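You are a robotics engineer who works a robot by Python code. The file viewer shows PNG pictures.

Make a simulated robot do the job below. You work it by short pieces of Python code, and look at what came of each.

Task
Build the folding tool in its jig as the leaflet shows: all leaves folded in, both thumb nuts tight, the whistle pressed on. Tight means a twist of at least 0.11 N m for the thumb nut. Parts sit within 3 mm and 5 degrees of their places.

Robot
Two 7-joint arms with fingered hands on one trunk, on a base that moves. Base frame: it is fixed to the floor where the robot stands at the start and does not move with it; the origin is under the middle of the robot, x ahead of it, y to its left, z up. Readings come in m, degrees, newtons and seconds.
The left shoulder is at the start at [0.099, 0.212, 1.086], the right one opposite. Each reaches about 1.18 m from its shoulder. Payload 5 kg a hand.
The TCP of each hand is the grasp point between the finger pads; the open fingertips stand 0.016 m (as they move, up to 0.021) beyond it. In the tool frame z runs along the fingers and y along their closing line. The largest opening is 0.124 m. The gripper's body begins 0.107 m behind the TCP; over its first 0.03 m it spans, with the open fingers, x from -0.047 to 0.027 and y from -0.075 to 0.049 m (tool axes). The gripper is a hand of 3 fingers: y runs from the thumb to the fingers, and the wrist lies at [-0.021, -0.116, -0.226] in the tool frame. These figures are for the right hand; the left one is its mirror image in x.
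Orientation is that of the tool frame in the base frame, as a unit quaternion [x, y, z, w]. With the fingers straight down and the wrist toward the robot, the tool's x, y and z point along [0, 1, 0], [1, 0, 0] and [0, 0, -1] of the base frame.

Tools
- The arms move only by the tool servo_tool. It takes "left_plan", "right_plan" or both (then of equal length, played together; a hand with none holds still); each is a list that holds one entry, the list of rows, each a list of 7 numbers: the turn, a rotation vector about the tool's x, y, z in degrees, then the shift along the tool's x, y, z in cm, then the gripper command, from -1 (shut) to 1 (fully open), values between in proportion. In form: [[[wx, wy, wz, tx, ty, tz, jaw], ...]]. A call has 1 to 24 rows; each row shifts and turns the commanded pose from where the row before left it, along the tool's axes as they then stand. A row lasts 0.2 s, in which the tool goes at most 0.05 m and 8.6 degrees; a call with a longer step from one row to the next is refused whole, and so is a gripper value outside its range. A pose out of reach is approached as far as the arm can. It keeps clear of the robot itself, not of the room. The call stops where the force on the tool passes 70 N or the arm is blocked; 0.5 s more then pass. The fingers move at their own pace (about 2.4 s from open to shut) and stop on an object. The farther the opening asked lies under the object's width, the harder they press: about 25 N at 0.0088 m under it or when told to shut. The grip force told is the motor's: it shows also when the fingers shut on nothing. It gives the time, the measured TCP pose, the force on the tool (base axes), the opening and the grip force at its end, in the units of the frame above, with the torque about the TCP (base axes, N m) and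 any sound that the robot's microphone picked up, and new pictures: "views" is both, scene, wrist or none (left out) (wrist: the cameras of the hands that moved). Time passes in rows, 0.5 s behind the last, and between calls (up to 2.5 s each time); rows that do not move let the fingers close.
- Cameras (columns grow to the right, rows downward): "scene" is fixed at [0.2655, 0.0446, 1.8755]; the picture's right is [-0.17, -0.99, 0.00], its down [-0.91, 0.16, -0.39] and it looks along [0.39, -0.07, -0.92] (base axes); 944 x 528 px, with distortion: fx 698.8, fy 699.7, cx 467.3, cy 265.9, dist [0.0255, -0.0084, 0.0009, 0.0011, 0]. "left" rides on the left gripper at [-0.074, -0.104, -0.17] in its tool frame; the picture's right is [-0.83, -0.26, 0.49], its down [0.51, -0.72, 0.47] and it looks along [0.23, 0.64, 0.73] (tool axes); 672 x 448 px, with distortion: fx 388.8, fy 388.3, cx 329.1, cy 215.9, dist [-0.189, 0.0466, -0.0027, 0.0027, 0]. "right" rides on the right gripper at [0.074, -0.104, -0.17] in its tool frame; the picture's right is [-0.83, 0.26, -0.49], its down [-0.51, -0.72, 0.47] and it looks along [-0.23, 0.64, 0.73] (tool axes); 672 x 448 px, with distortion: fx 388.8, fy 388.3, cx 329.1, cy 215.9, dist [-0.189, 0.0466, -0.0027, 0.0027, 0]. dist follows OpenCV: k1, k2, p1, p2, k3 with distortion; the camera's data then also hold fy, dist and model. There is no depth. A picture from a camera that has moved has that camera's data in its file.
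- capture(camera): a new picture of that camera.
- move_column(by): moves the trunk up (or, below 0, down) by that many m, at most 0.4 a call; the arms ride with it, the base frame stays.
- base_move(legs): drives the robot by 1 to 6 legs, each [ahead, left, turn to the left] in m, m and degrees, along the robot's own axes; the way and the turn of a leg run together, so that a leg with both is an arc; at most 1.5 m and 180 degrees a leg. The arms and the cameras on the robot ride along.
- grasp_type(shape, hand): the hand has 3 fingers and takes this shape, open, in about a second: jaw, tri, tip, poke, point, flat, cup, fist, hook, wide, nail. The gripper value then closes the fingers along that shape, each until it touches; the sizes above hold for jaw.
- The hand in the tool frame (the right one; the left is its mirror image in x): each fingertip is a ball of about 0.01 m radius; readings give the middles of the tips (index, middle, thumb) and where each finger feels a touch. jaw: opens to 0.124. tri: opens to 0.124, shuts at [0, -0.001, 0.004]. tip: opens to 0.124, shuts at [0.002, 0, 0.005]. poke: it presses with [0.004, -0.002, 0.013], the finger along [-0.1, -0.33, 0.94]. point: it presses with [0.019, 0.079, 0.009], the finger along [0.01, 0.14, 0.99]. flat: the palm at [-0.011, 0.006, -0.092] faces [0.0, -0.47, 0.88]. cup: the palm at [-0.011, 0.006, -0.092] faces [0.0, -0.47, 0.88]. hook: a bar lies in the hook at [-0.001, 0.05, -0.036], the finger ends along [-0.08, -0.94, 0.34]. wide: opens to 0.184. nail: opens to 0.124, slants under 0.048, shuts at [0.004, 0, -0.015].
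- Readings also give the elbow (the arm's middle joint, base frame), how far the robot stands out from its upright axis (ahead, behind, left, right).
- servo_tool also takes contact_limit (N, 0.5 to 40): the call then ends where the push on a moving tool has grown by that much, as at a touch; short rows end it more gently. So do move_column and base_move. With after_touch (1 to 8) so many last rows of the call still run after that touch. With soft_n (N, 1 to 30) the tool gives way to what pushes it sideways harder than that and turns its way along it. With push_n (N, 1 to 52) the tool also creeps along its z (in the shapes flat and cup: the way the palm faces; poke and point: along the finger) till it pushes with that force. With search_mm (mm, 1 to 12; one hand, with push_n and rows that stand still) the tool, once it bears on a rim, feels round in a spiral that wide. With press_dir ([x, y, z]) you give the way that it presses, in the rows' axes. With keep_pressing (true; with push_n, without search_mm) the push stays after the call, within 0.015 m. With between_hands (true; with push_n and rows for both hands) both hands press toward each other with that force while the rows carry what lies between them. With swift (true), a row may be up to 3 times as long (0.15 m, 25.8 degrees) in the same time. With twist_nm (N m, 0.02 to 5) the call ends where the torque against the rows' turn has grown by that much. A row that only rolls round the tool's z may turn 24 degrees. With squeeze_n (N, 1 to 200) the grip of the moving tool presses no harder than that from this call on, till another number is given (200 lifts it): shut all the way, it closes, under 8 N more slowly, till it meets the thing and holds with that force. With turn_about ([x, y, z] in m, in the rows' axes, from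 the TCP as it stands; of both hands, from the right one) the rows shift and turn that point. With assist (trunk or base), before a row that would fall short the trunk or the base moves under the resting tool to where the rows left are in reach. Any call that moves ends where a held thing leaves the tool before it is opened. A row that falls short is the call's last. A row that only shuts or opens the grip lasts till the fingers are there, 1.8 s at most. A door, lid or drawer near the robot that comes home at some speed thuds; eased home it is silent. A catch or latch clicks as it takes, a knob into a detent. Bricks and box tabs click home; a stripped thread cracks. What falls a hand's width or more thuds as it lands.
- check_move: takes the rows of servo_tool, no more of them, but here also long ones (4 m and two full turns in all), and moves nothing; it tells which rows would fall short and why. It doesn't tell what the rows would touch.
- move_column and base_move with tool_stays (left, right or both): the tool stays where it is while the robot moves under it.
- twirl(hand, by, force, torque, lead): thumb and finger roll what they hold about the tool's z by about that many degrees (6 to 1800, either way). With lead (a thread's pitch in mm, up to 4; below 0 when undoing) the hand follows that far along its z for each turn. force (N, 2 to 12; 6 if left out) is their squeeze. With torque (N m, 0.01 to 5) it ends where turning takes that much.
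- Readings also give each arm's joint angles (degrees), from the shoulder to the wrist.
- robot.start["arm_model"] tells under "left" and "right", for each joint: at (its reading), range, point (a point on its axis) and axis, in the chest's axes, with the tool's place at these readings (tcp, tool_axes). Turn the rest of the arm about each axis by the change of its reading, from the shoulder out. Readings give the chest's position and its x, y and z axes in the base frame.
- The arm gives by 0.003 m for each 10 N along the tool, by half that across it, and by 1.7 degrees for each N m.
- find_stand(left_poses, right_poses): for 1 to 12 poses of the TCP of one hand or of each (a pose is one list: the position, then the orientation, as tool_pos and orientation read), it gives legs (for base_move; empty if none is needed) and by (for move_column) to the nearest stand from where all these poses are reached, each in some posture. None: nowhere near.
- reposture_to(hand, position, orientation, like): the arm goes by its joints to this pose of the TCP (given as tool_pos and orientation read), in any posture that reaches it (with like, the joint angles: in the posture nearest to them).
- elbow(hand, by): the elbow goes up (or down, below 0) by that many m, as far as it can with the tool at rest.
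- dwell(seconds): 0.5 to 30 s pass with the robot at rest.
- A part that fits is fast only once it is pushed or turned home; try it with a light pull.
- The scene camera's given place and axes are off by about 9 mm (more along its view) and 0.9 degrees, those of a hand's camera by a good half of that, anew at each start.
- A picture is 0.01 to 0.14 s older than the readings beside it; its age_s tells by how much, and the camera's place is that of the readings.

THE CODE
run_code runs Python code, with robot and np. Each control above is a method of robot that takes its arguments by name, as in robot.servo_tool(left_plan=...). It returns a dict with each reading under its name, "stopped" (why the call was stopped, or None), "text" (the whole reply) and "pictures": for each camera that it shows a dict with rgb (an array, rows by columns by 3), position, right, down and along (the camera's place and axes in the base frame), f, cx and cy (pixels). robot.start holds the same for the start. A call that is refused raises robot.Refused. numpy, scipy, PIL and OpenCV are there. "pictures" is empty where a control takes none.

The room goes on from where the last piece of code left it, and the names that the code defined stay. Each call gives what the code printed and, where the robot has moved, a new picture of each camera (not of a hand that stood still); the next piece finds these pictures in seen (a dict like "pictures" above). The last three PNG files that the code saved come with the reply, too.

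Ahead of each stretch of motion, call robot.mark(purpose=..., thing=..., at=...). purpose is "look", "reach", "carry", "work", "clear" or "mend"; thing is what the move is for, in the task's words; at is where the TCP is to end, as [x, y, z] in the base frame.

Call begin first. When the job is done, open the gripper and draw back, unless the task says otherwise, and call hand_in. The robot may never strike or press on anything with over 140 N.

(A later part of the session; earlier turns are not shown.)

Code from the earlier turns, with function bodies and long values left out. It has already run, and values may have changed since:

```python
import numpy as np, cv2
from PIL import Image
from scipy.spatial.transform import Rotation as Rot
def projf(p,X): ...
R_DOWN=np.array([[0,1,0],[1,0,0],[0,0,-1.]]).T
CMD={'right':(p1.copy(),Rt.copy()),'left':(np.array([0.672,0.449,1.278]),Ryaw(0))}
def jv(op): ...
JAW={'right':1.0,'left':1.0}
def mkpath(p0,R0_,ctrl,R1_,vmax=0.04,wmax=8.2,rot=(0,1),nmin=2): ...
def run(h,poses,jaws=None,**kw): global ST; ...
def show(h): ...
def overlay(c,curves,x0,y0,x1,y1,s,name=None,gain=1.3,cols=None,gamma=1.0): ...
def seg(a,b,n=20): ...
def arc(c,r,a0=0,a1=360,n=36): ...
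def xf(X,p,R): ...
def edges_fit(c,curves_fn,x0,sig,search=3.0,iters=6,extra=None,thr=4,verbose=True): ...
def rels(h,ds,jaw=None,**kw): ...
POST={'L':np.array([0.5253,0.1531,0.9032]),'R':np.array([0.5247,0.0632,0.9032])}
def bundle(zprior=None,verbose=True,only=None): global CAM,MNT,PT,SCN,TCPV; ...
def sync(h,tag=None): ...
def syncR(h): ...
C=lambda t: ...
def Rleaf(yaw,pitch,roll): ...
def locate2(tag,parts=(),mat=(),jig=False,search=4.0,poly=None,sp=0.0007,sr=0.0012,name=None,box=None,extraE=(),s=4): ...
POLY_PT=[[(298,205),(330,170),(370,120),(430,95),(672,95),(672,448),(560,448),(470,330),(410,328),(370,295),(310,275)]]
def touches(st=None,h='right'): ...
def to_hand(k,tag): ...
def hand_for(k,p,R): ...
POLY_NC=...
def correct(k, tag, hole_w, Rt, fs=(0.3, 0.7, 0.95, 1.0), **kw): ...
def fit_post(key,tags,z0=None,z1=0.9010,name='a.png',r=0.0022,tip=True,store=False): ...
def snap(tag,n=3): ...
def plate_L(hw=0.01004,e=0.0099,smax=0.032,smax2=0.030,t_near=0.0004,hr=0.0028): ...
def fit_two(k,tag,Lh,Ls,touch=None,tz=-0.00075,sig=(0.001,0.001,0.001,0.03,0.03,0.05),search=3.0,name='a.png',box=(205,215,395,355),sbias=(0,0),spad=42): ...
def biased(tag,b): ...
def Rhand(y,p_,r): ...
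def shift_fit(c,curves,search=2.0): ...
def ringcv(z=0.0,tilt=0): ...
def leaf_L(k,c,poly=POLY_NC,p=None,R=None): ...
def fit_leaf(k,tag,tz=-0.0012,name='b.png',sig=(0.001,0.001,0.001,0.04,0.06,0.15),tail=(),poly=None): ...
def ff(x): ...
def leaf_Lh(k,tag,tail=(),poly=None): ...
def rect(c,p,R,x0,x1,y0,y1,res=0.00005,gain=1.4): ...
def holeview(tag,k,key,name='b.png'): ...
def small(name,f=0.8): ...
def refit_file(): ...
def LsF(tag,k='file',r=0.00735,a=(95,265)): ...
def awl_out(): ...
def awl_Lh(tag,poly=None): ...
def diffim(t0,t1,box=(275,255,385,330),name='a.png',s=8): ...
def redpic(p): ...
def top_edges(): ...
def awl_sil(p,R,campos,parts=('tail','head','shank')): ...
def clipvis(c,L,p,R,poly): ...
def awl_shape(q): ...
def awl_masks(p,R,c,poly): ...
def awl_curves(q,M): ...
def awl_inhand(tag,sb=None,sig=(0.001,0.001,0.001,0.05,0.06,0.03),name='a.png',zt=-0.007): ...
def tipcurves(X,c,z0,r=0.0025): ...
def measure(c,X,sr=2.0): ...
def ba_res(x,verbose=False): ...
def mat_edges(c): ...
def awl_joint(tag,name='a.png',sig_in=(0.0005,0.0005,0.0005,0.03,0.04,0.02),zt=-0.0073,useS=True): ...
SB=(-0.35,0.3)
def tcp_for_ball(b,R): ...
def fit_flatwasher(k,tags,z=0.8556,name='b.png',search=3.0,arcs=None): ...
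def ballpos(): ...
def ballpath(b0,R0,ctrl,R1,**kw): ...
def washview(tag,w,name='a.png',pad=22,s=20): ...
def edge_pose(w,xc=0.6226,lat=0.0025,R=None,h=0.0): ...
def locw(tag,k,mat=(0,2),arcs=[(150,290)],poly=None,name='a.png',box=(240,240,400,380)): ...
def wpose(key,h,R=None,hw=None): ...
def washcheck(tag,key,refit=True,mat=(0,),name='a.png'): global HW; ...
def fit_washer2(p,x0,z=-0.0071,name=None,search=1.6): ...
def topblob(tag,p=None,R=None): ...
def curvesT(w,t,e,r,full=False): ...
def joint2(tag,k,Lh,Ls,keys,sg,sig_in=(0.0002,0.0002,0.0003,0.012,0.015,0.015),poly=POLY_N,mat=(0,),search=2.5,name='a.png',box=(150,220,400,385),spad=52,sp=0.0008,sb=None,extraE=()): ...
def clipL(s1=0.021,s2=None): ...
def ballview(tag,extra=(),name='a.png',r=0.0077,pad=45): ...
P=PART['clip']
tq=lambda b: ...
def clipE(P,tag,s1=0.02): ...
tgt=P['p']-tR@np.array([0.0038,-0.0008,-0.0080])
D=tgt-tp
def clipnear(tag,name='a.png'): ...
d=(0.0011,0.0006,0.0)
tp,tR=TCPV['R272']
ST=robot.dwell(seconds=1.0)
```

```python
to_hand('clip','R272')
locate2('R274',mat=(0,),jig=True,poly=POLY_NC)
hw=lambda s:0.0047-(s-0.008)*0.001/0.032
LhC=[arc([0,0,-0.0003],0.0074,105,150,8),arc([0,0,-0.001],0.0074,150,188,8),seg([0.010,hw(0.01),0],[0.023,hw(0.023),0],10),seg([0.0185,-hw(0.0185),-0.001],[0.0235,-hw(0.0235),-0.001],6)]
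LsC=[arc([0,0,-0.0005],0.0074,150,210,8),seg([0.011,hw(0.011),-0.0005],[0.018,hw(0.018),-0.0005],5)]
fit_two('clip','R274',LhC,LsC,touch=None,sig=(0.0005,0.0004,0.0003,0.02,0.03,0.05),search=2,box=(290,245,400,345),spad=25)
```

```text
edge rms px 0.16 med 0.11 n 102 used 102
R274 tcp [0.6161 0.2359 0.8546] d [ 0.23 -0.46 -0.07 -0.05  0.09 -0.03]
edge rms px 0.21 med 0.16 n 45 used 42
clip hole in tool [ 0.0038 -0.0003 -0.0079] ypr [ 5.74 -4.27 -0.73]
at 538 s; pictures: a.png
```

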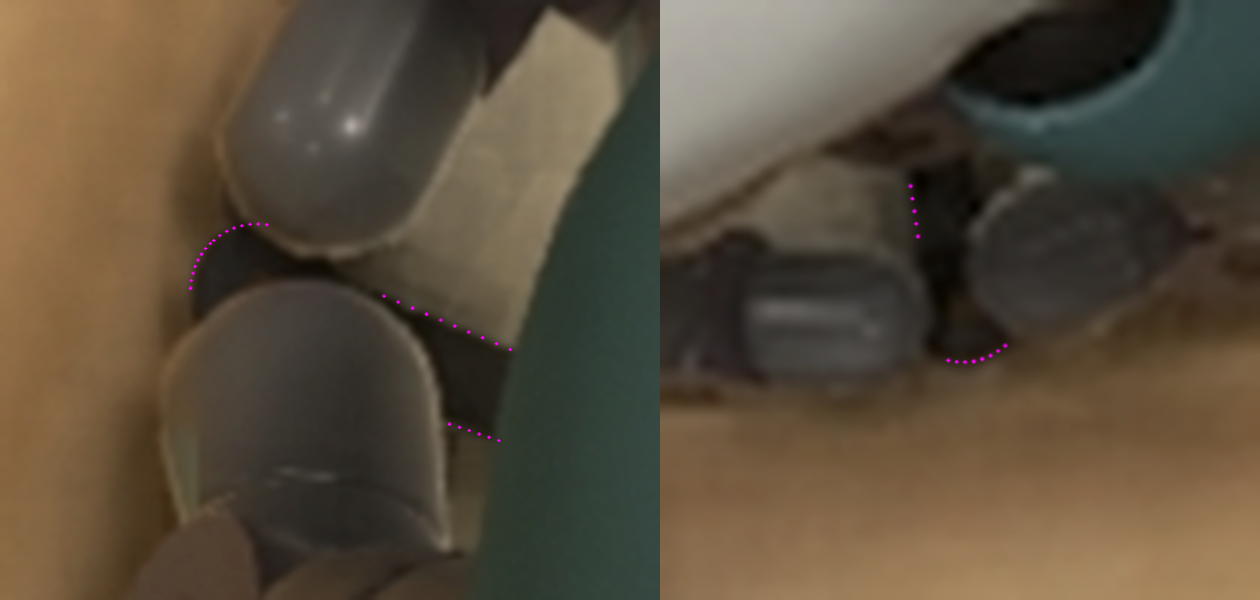

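```python
locate2('R265',mat=(0,),jig=True,poly=POLY_PT);locate2('R264',mat=(0,),jig=True,poly=POLY_PT)
print(POST)
x=fit_post('L',['R274','R272','R270','R268','R265','R264'],z0=0.8965,name='a.png');small('a.png')
for t in ['R274','R272','R268','R265']:
    x=fit_post('L',[t],z0=0.8965,name=None)
x=fit_post('R',['R265'],z0=0.8965,name='b.png')
```

```text
edge rms px 0.15 med 0.09 n 161 used 161
R265 tcp [0.6354 0.155  0.8635] d [ 0.3  -0.84  0.12 -0.06  0.06 -0.04]
edge rms px 0.10 med 0.07 n 141 used 141
R264 tcp [0.6663 0.1668 0.8682] d [-0.32 -1.15 -0.14 -0.01 -0.01 -0.04]
{'L': array([0.5262, 0.1524, 0.9025]), 'R': array([0.5266, 0.0622, 0.9025])}
edge rms px 0.27 med 0.21 n 198 used 164
L shift mm [ 0.22 -0.54  1.94  0.33]
edge rms px 0.25 med 0.12 n 33 used 28
L shift mm [ 0.3  -0.6   1.92 -0.2 ]
edge rms px 0.22 med 0.11 n 33 used 27
L shift mm [ 0.21 -0.51  1.92 -0.16]
edge rms px 0.08 med 0.05 n 33 used 29
L shift mm [ 0.41 -0.01  2.46 -0.12]
edge rms px 0.15 med 0.14 n 33 used 30
L shift mm [ 0.21 -0.06  2.24 -0.08]
edge rms px 0.27 med 0.15 n 33 used 31
R shift mm [ 0.15  0.09  1.81 -0.1 ]
at 538 s; pictures: a.png, b.png
```

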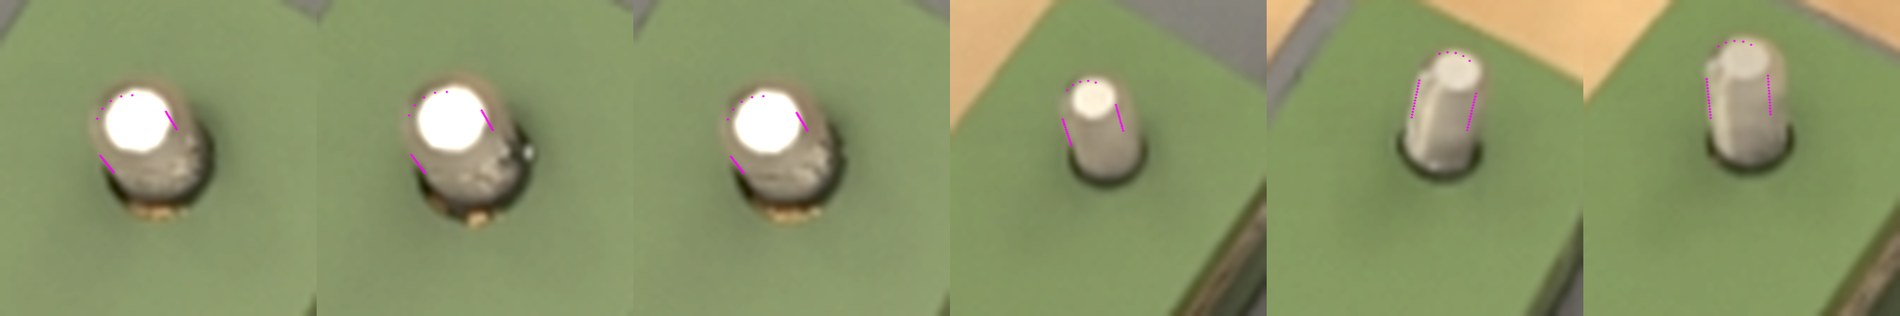

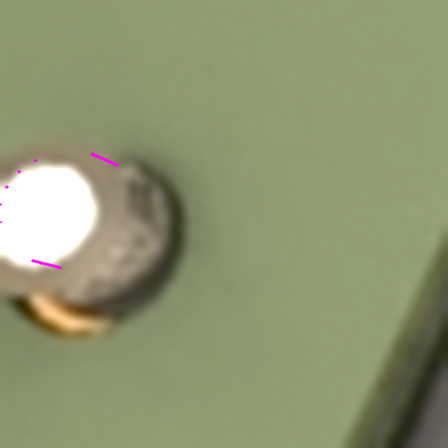

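```python
def fit_tip(key,tags,name='a.png',r0=0.0016):
    cams=[C(t) for t in tags];X0=POST[key].copy()
    f=lambda x:[[arc(X0+x[:3],x[3],0,360,20)] for c in cams]
    x=edges_fit(cams,f,[0,0,0,r0],[0.001,0.001,0.0005,0.0002],search=2.0);print(key,'tip',np.round(X0+x[:3],5),'r',x[3])
    ims=[]
    for c,cv in zip(cams,f(x)):
        u,v=np.round(projf(c,X0)[0]).astype(int);u=int(np.clip(u,16,655));v=int(np.clip(v,16,431));ims.append(overlay(c,cv,u-16,v-16,u+16,v+16,9,gain=1.0,cols=[(255,0,255)]*3))
    if name: Image.fromarray(np.hstack(ims)).save(name)
    return X0+x[:3]
tl=fit_tip('L',['R274','R272','R270','R268','R265','R264'])
tr=fit_tip('R',['R265'],name='b.png')
```

```text
edge rms px 0.14 med 0.08 n 120 used 120
L tip [0.5267 0.1524 0.9027] r 0.0015289710051235572
edge rms px 0.29 med 0.12 n 20 used 20
R tip [0.5266 0.0618 0.9025] r 0.0015301469896801714
at 538 s; pictures: a.png, b.png
```

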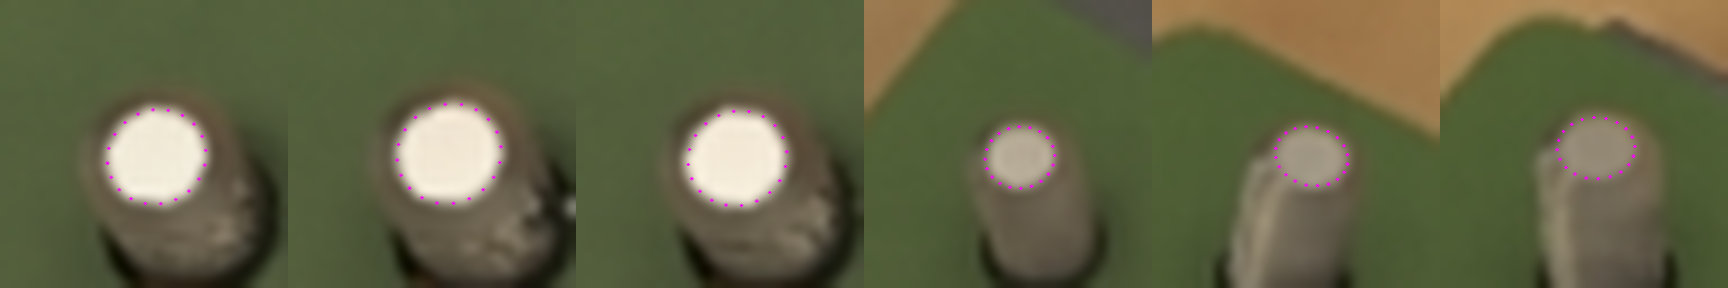

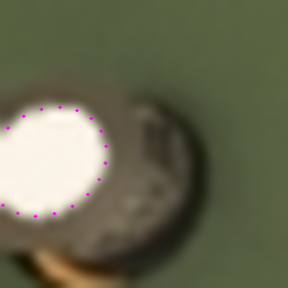

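```python
POST['L']=np.array([0.5267,0.1524,0.9026]);POST['R']=np.array([0.5267,0.0622,0.9026])
RTc=Rleaf(np.radians(-90),np.radians(0.7),0)
pe,Re=hand_for('clip',POST['L']+[0,0,0.001+0.006],RTc);print(pe,np.round(Rot.from_matrix(Re@R_DOWN.T).as_euler('ZYX',degrees=True),1))
sync('right');syncR('right');p0,R0=CMD['right']
ps=mkpath(p0,R0,[p0+[0,0,0.045],[0.585,0.20,0.93],pe+[0,0,0.02],pe],Re,vmax=0.016,wmax=7.0,rot=(0.1,0.9));print(len(ps))
robot.mark(purpose='carry',thing='clip',at=list(np.round(hand_for('clip',[0.5267,0.1524,0.8955],RTc)[0],4)))
run('right',ps)
show('right');snap('R275');print(touches())
diffim('R274','R275',box=(300,255,395,335),s=6,name='b.png')
d=joint2('R275','clip',LhC,None,['L'],(0,0,0),poly=POLY_NC,box=(230,235,410,385),spad=40)
```

```text
[0.5267 0.1491 0.9015] [-5.7 -0.4  3.6]
22
t 542.6 right [0.5267 0.1488 0.9016] -cmd mm [-0.  -0.3  0.1] ypr [-5.53 -0.56  3.52] F [-0.8, 0.5, -0.2] T [0.01, 0.01, -0.02] open 0.006 grip 4.6
   q [123.7, 30.6, -99.7, 124.0, 49.1, -86.2, 104.2] elbow [0.3962, -0.3127, 1.1853] tips [[0.0061, 0.0124, -0.0132], [-0.0134, -0.0041, -0.0678], [0.003, -0.0144, -0.0165]]
    ['right_touch: [[0.0026, 0.0061, -0.008], -, [0.004, -0.0078, -0.0081]]', "right joints allow a turn about the tool's z of: [80.0, -260.0]"]
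[array([ 0.0026,  0.0061, -0.008 ]), None, array([ 0.004 , -0.0078, -0.0081])]
edge rms px 0.12 med 0.09 n 137 used 127
R275 tcp [0.5264 0.1487 0.9011] d [-0.31 -0.14 -0.55 -0.02 -0.    0.01]
edge rms px 0.15 med 0.10 n 169 used 157
tcp [0.5264 0.1487 0.901 ] -read [-0.31 -0.14 -0.56] in hand [ 0.0037 -0.0003 -0.0079] [ 5.41 -3.81 -0.8 ] slip [-0.13 -0.04 -0.06]
part [0.5263 0.1519 0.9092] [-90.12  -0.38   0.1 ]
L post - hole bottom mm [ 0.42  0.52 -5.6 ]
at 543 s; pictures: scene, right, b.png, a.png
```

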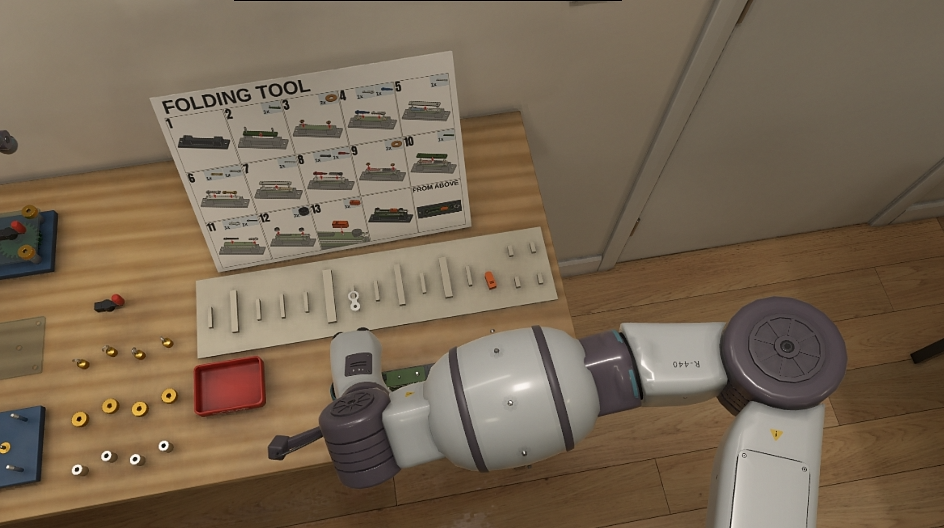

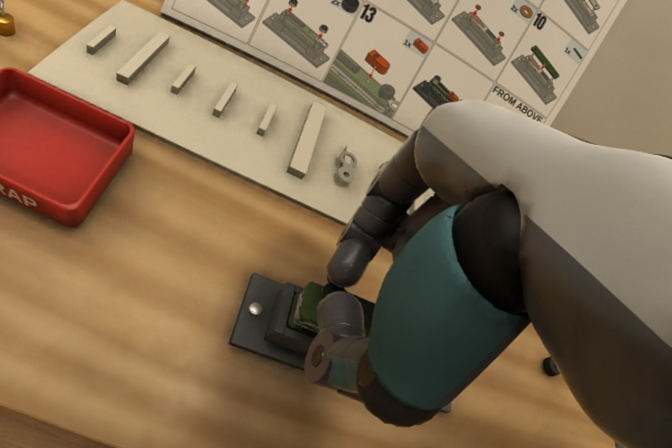

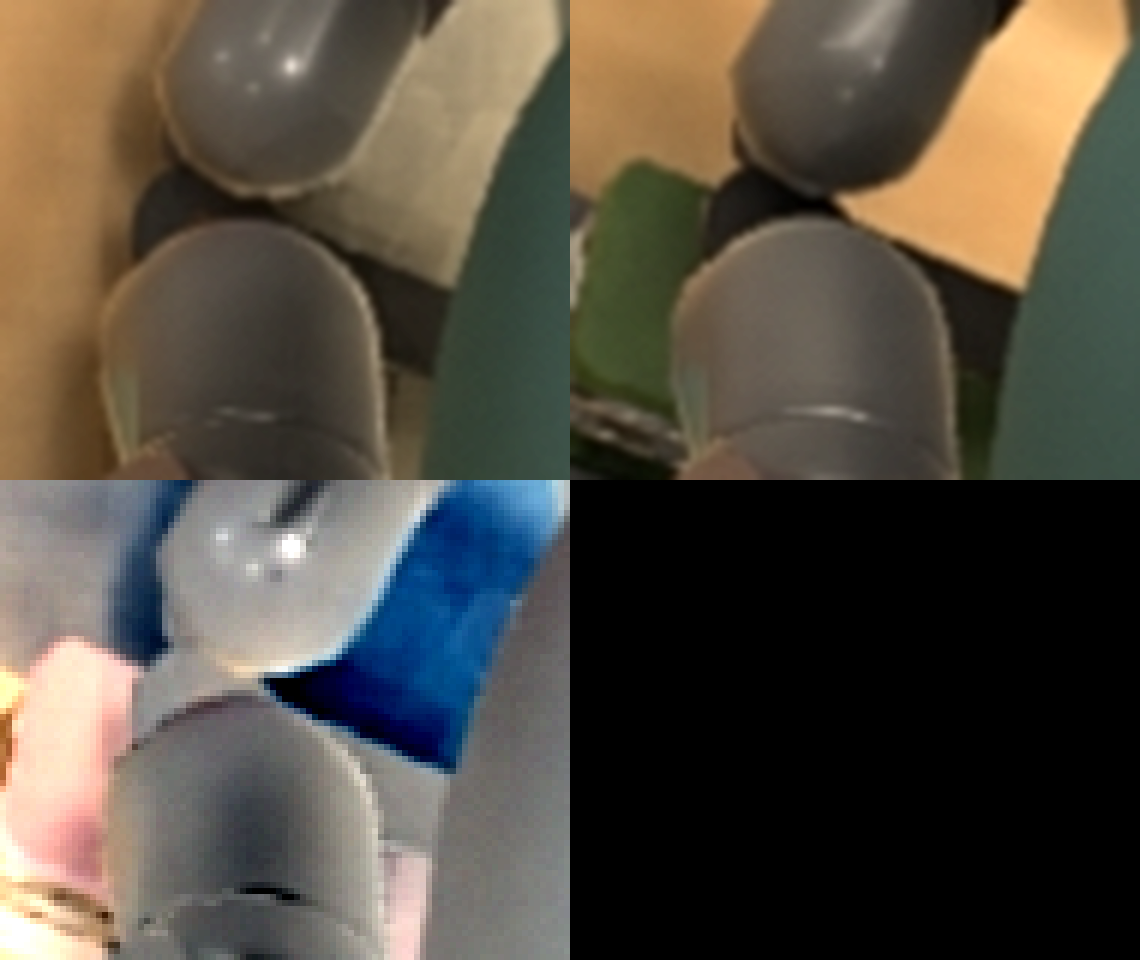

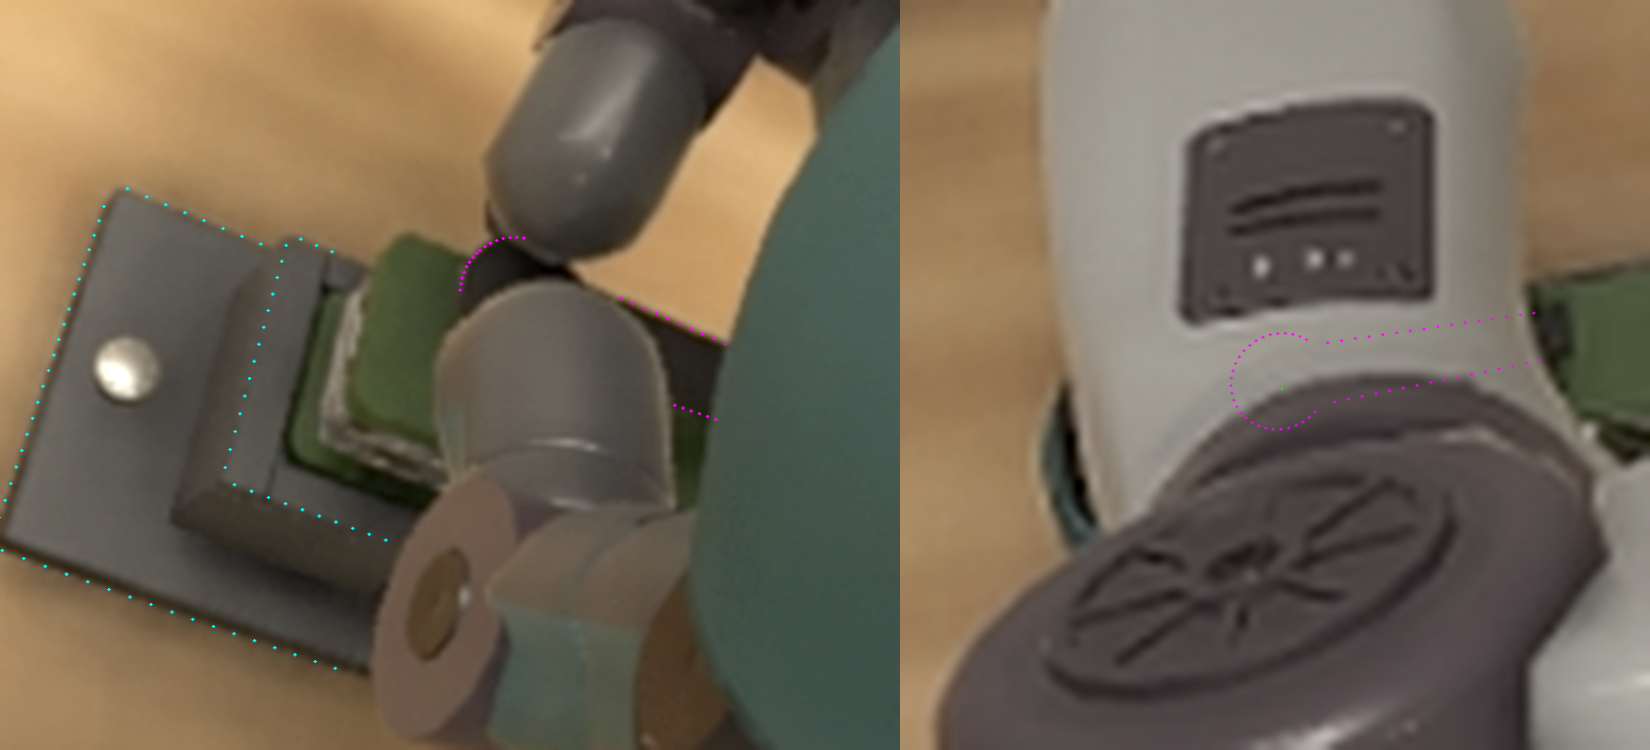

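```python
correct('clip','R275',POST['L']+[0,0,0.001+0.002],RTc,fs=(0.4,0.8,1.0))
snap('R276')
d=joint2('R276','clip',LhC,None,['L'],(0,0,0),poly=POLY_NC,box=(230,235,410,385),spad=40,sig_in=(0.0001,0.0001,0.0001,0.005,0.005,0.005))
```

```text
edge rms px 0.12 med 0.09 n 135 used 125
R276 tcp [0.5267 0.1497 0.8971] d [-0.99  0.04 -1.11 -0.02  0.    0.01]
edge rms px 0.15 med 0.10 n 167 used 154
tcp [0.5267 0.1497 0.8971] -read [-0.98  0.04 -1.14] in hand [ 0.0037 -0.0003 -0.008 ] [ 5.39 -3.78 -0.8 ] slip [-0.03  0.01 -0.02]
part [0.5266 0.1529 0.9052] [-90.14  -0.37   0.1 ]
L post - hole bottom mm [ 0.09 -0.53 -1.63]
at 544 s; pictures: scene, right, a.png
```

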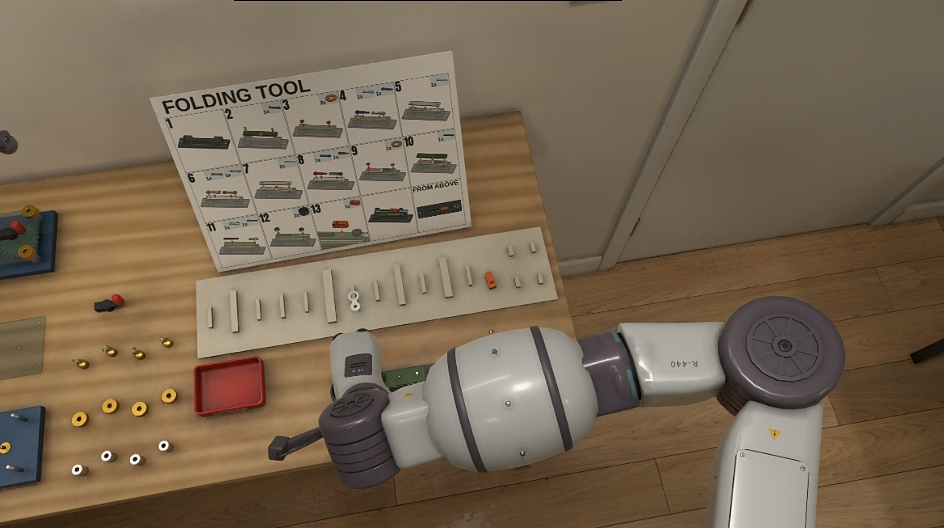

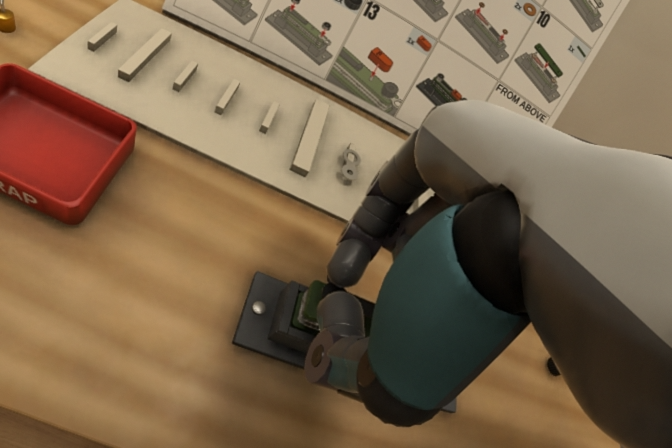

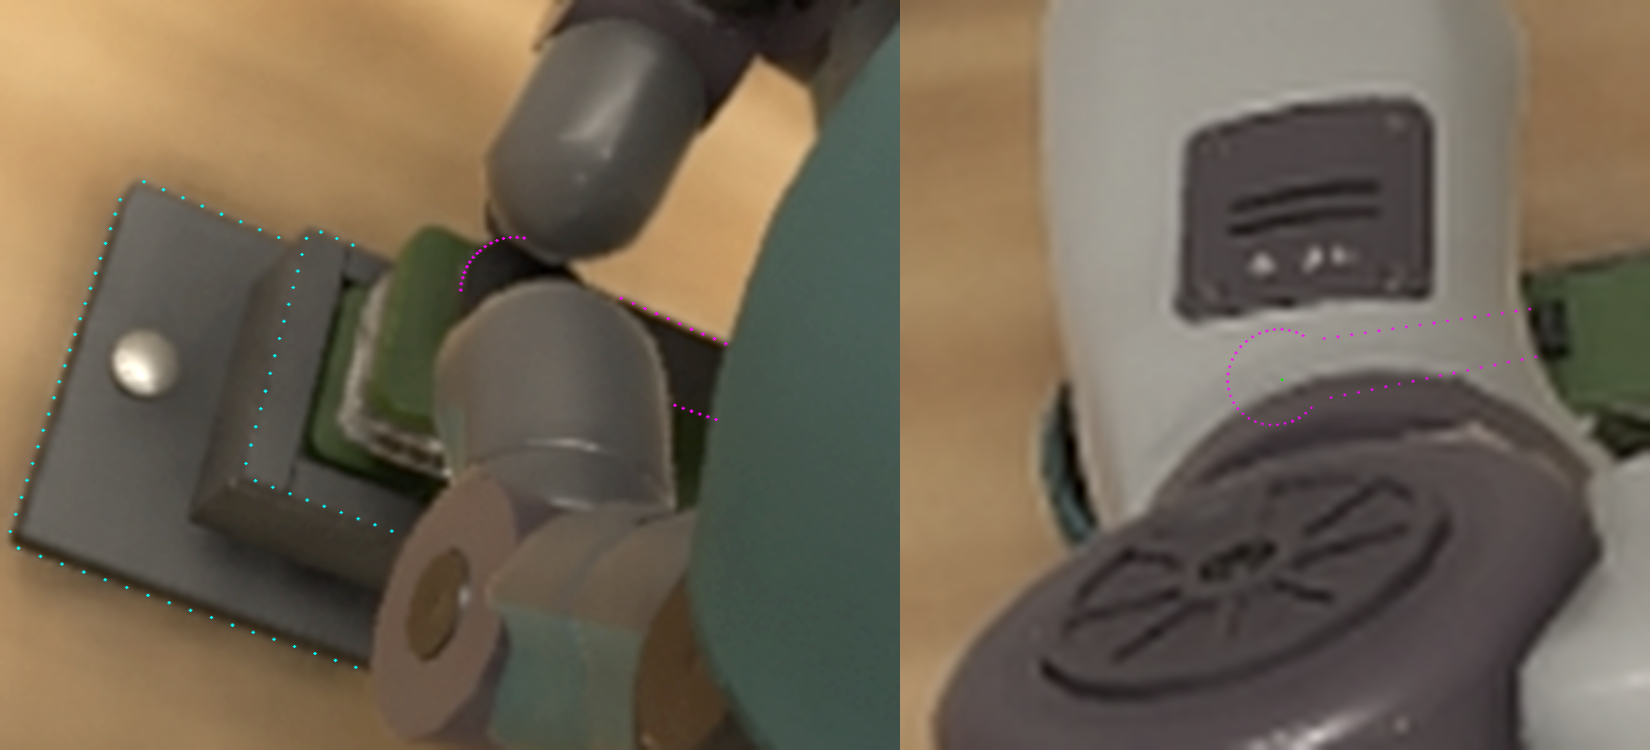

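```python
sync('right');syncR('right')
rels('right',[(0.0001,-0.0004,-0.0006),(0.0001,-0.0005,-0.0014),(0.0001,-0.0005,-0.0022),(0.0001,-0.0005,-0.0032),(0.0001,-0.0005,-0.0044),(0.0001,-0.0005,-0.0056)],contact_limit=1.5)
show('right');snap('R277');print(touches())
d=joint2('R277','clip',LhC,None,['L'],(0,0,0),poly=POLY_NC,box=(230,235,410,385),spad=40,sig_in=(0.0002,0.0002,0.0002,0.01,0.01,0.01))
diffim('R276','R277',box=(300,255,395,335),s=6,name='b.png')
```

```text
t 544.9 right [0.5265 0.1498 0.8925] -cmd mm [-1.3  0.6 -0.1] ypr [-5.53 -0.56  3.52] F [0.2, -0.4, -0.3] T [-0.04, 0.01, -0.01] open 0.006 grip 5.2
   q [123.2, 30.4, -100.5, 123.7, 48.2, -85.6, 104.7] elbow [0.3968, -0.3092, 1.1851] tips [[0.0061, 0.0124, -0.0132], [-0.0134, -0.0041, -0.0678], [0.003, -0.0144, -0.0165]]
    ['right_touch: [[0.0022, 0.0064, -0.0072], -, [0.0043, -0.0081, -0.0086]]', "right joints allow a turn about the tool's z of: [80.0, -260.0]"]
[array([ 0.0022,  0.0064, -0.0072]), None, array([ 0.0043, -0.0081, -0.0086])]
edge rms px 0.11 med 0.08 n 133 used 126
R277 tcp [0.5267 0.1494 0.8933] d [ 0.23 -0.42  0.76 -0.   -0.03  0.01]
edge rms px 0.14 med 0.09 n 165 used 151
tcp [0.5267 0.1494 0.8932] -read [ 0.23 -0.42  0.75] in hand [ 0.0036 -0.0004 -0.0079] [ 5.26 -3.7  -0.8 ] slip [-0.05 -0.07  0.02]
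part [0.5265 0.1525 0.9014] [-90.27  -0.25   0.11]
L post - hole bottom mm [ 0.15 -0.13  2.21]
at 545 s; pictures: scene, right, a.png, b.png
```

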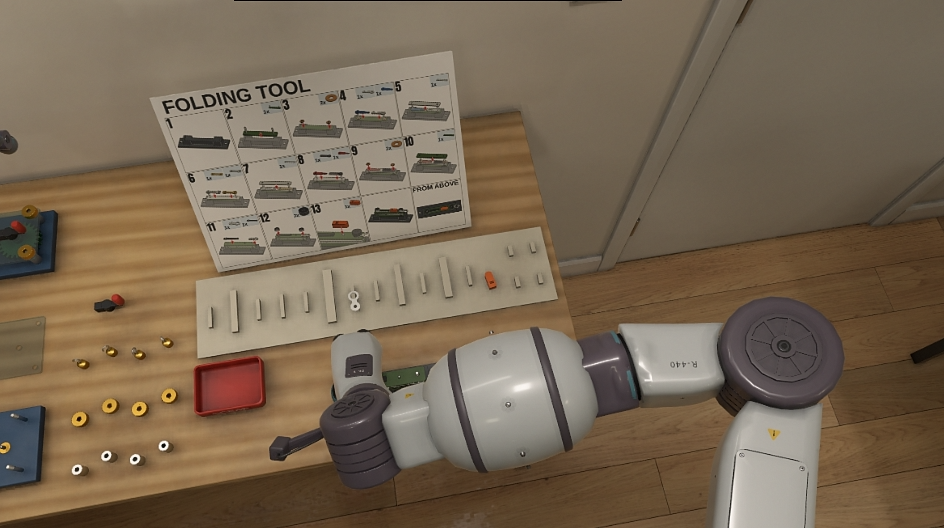

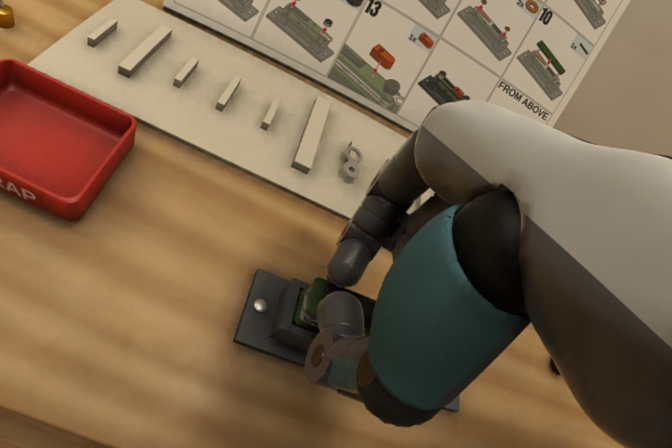

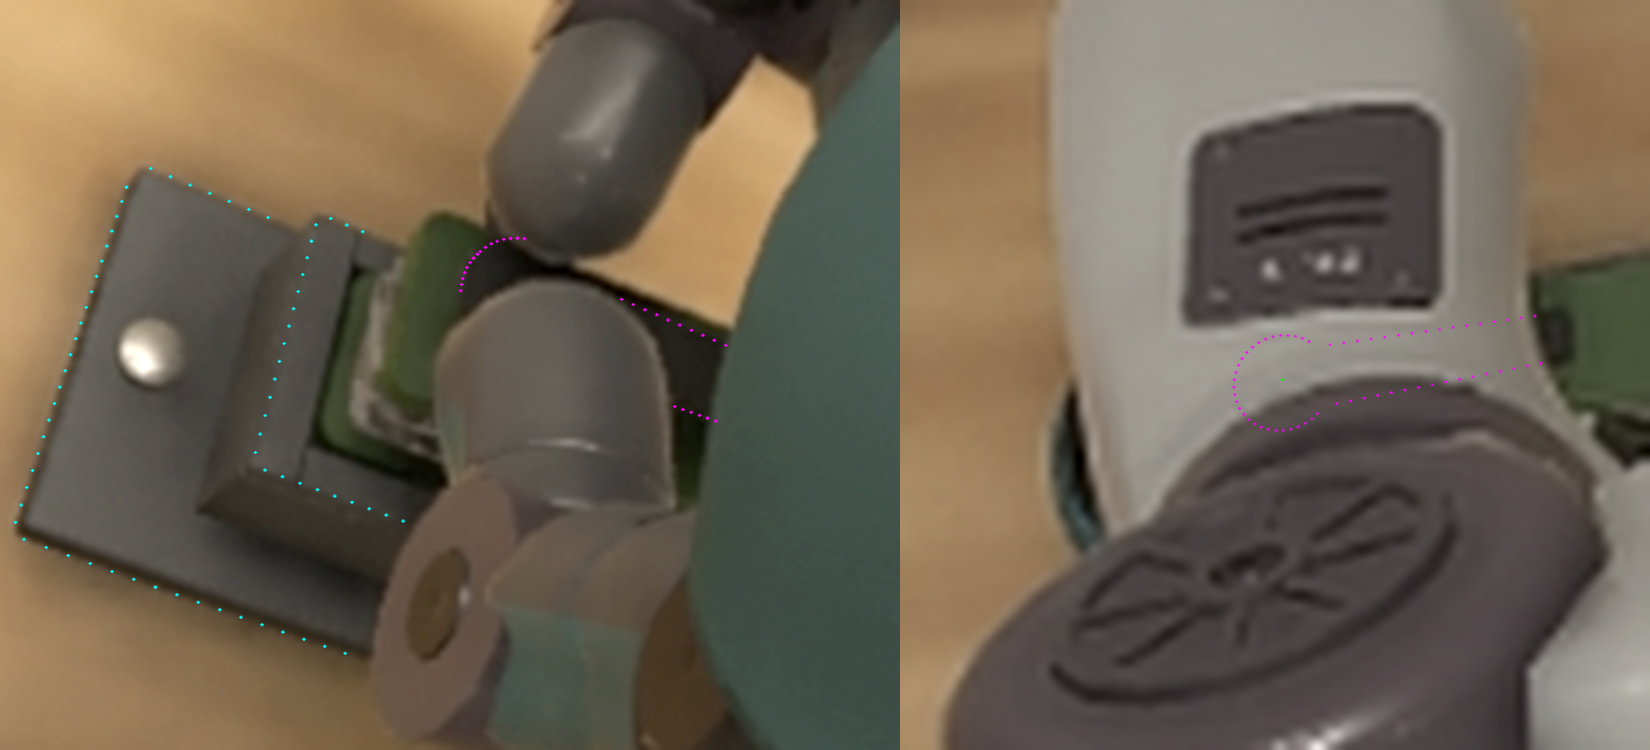

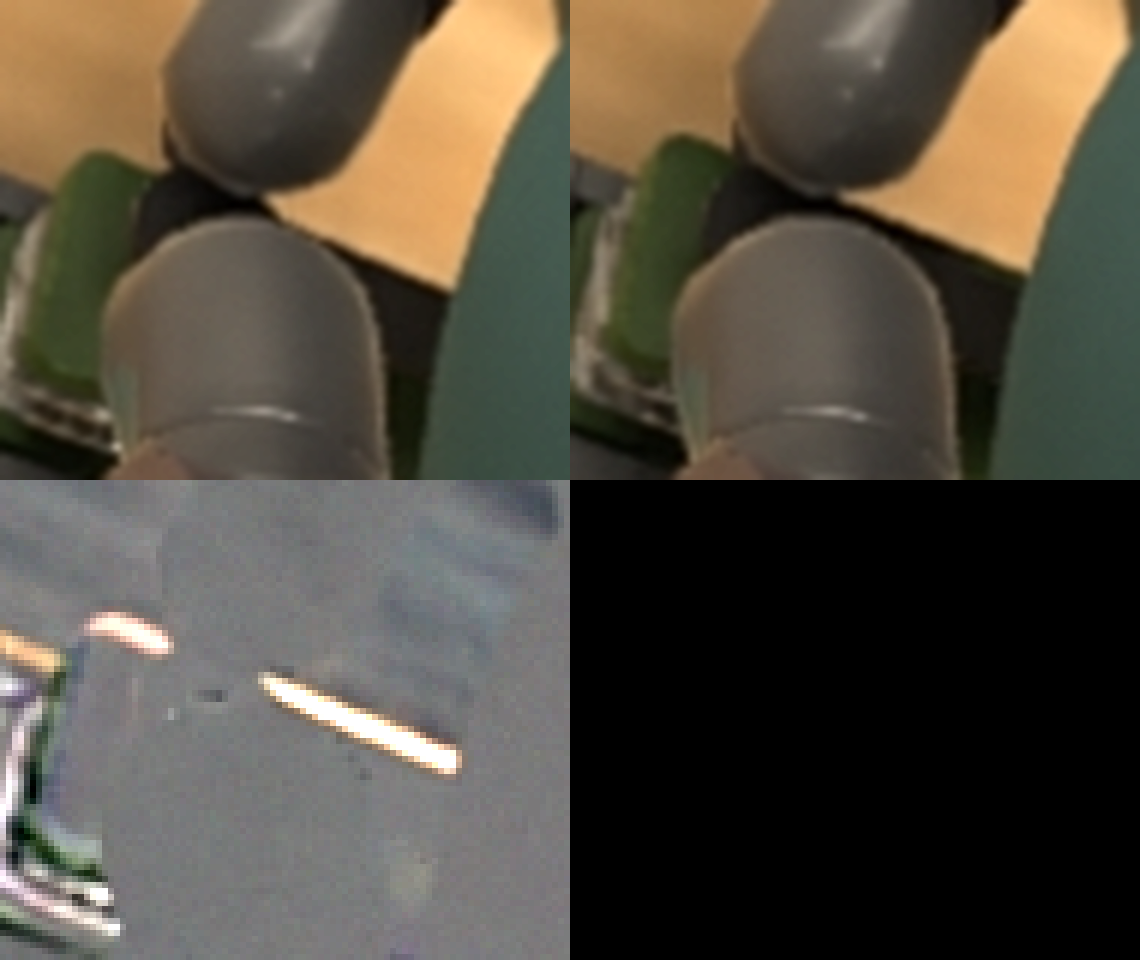

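```python
rels('right',[(0.0001,-0.0001,-0.0012),(0.0001,-0.0001,-0.0024),(0.0001,-0.0001,-0.0034),(0.0001,-0.0001,-0.0042),(0.0001,-0.0001,-0.005),(0.0001,-0.0001,-0.0057)],contact_limit=1.5)
show('right');snap('R278');print(touches())
LhC2=[LhC[0],LhC[1],LhC[3]]
d=joint2('R278','clip',LhC2,None,['L'],(0,0,0),poly=POLY_NC,box=(230,235,410,385),spad=40,sig_in=(0.0002,0.0002,0.0002,0.01,0.01,0.01))
```

```text
t 546.6 right [0.5262 0.1489 0.8862] -cmd mm [-1.7 -0.2 -0.7] ypr [-5.53 -0.56  3.52] F [0.5, -0.8, 0.7] T [0.01, 0.02, -0.03] open 0.0049 grip 0.0
   q [122.6, 30.5, -100.8, 123.6, 47.5, -85.5, 104.8] elbow [0.3949, -0.3107, 1.1807] tips [[0.0059, 0.0096, -0.0153], [-0.0132, -0.0036, -0.0694], [0.003, -0.0144, -0.0165]]
    ['right_touch: [[0.0028, 0.0046, -0.0075], -, -]', "right joints allow a turn about the tool's z of: [80.0, -260.0]"]
[array([ 0.0028,  0.0046, -0.0075]), None, None]
edge rms px 0.11 med 0.08 n 131 used 125
R278 tcp [0.5269 0.1482 0.8872] d [ 0.7  -0.65  1.02 -0.01 -0.03  0.01]
edge rms px 0.13 med 0.09 n 153 used 142
tcp [0.5269 0.1482 0.8872] -read [ 0.7  -0.65  1.01] in hand [ 0.0041 -0.0003 -0.0078] [ 5.4  -3.8  -0.82] slip [0.45 0.13 0.09]
part [0.5269 0.1518 0.8953] [-90.14  -0.36   0.11]
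L post - hole bottom mm [-0.19  0.56  8.31]
at 547 s; pictures: scene, right, a.png
```

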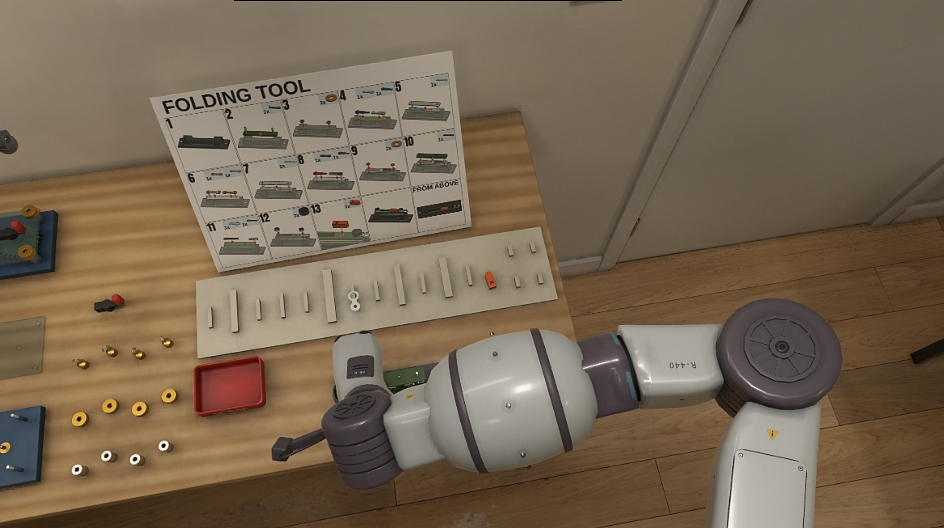

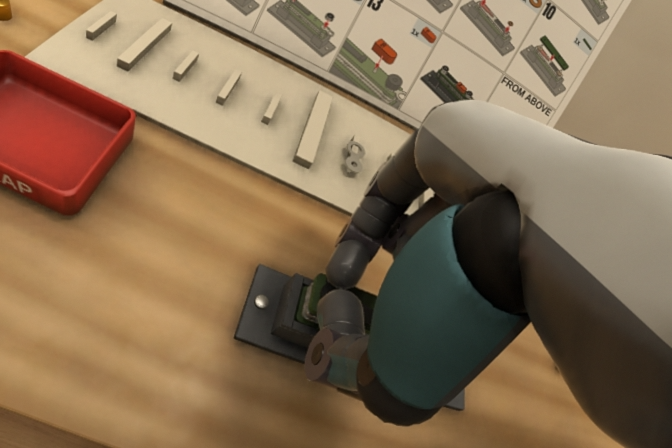

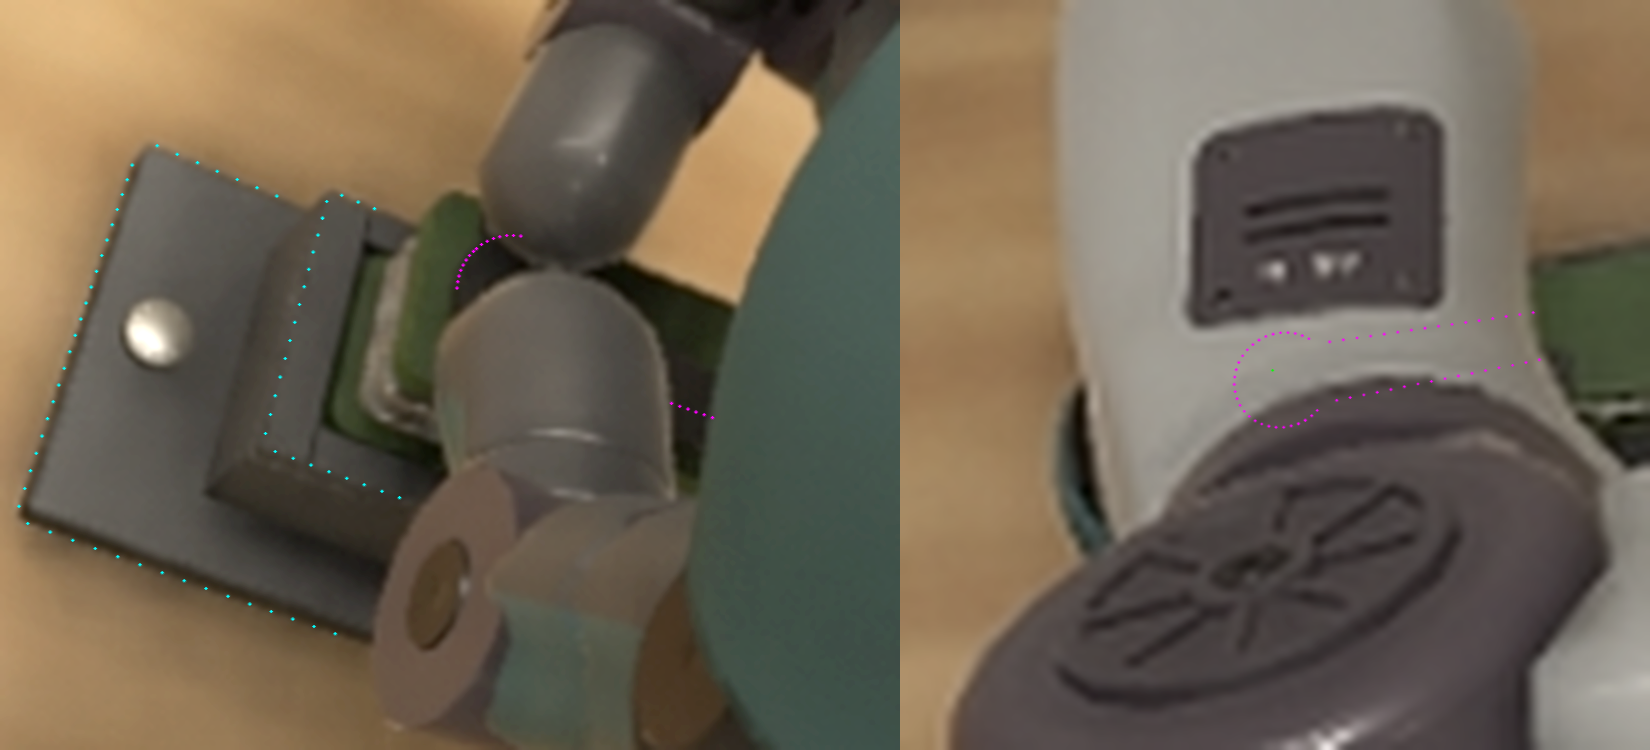

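```python
robot.mark(purpose='clear',thing='clip',at=[0.527,0.148,0.897])
sync('right')
rels('right',[(0,0,0.0003),(0,0,0.0008),(0,0,0.002),(0,0,0.005),(0,0,0.008)],[jv(0.010),jv(0.016),jv(0.022),jv(0.024),jv(0.024)],squeeze_n=200)
show('right');snap('R279');print(touches())
locate2('R279',mat=(0,),jig=True,poly=POLY_NC)
P['p']=np.array([0.5267,0.1524,0.8935]);P['R']=Rleaf(np.radians(-97),0,0)
Image.fromarray(np.hstack([overlay(CAM['R279'],[xf(X,P['p'],P['R']) for X in clipL(0.04)],280,240,400,360,7,gain=2.2,gamma=0.7)[:840],overlay(biased('SR279',SB),[xf(X,P['p'],P['R']) for X in clipL(0.046)],365,350,425,410,14,gain=1.6,gamma=0.8)])).save('a.png')
```

```text
t 548.4 right [0.5273 0.1476 0.8943] -cmd mm [ 1.1 -1.3  0.1] ypr [-5.37 -0.64  3.6 ] F [0.5, -0.1, 0.9] T [0.01, 0.0, 0.0] open 0.0233 grip 0.1
   q [123.0, 30.7, -100.3, 123.9, 48.1, -85.8, 104.5] elbow [0.3956, -0.3126, 1.1847] tips [[0.0051, 0.0229, -0.0142], [-0.0129, -0.0037, -0.0575], [0.0025, -0.0223, -0.0151]]
    ["right joints allow a turn about the tool's z of: [80.0, -260.0]"]
[None, None, None]
edge rms px 0.12 med 0.09 n 136 used 129
R279 tcp [0.5264 0.1475 0.8939] d [-0.94 -0.06 -0.41  0.04 -0.   -0.05]
at 548 s; pictures: scene, right, a.png
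```

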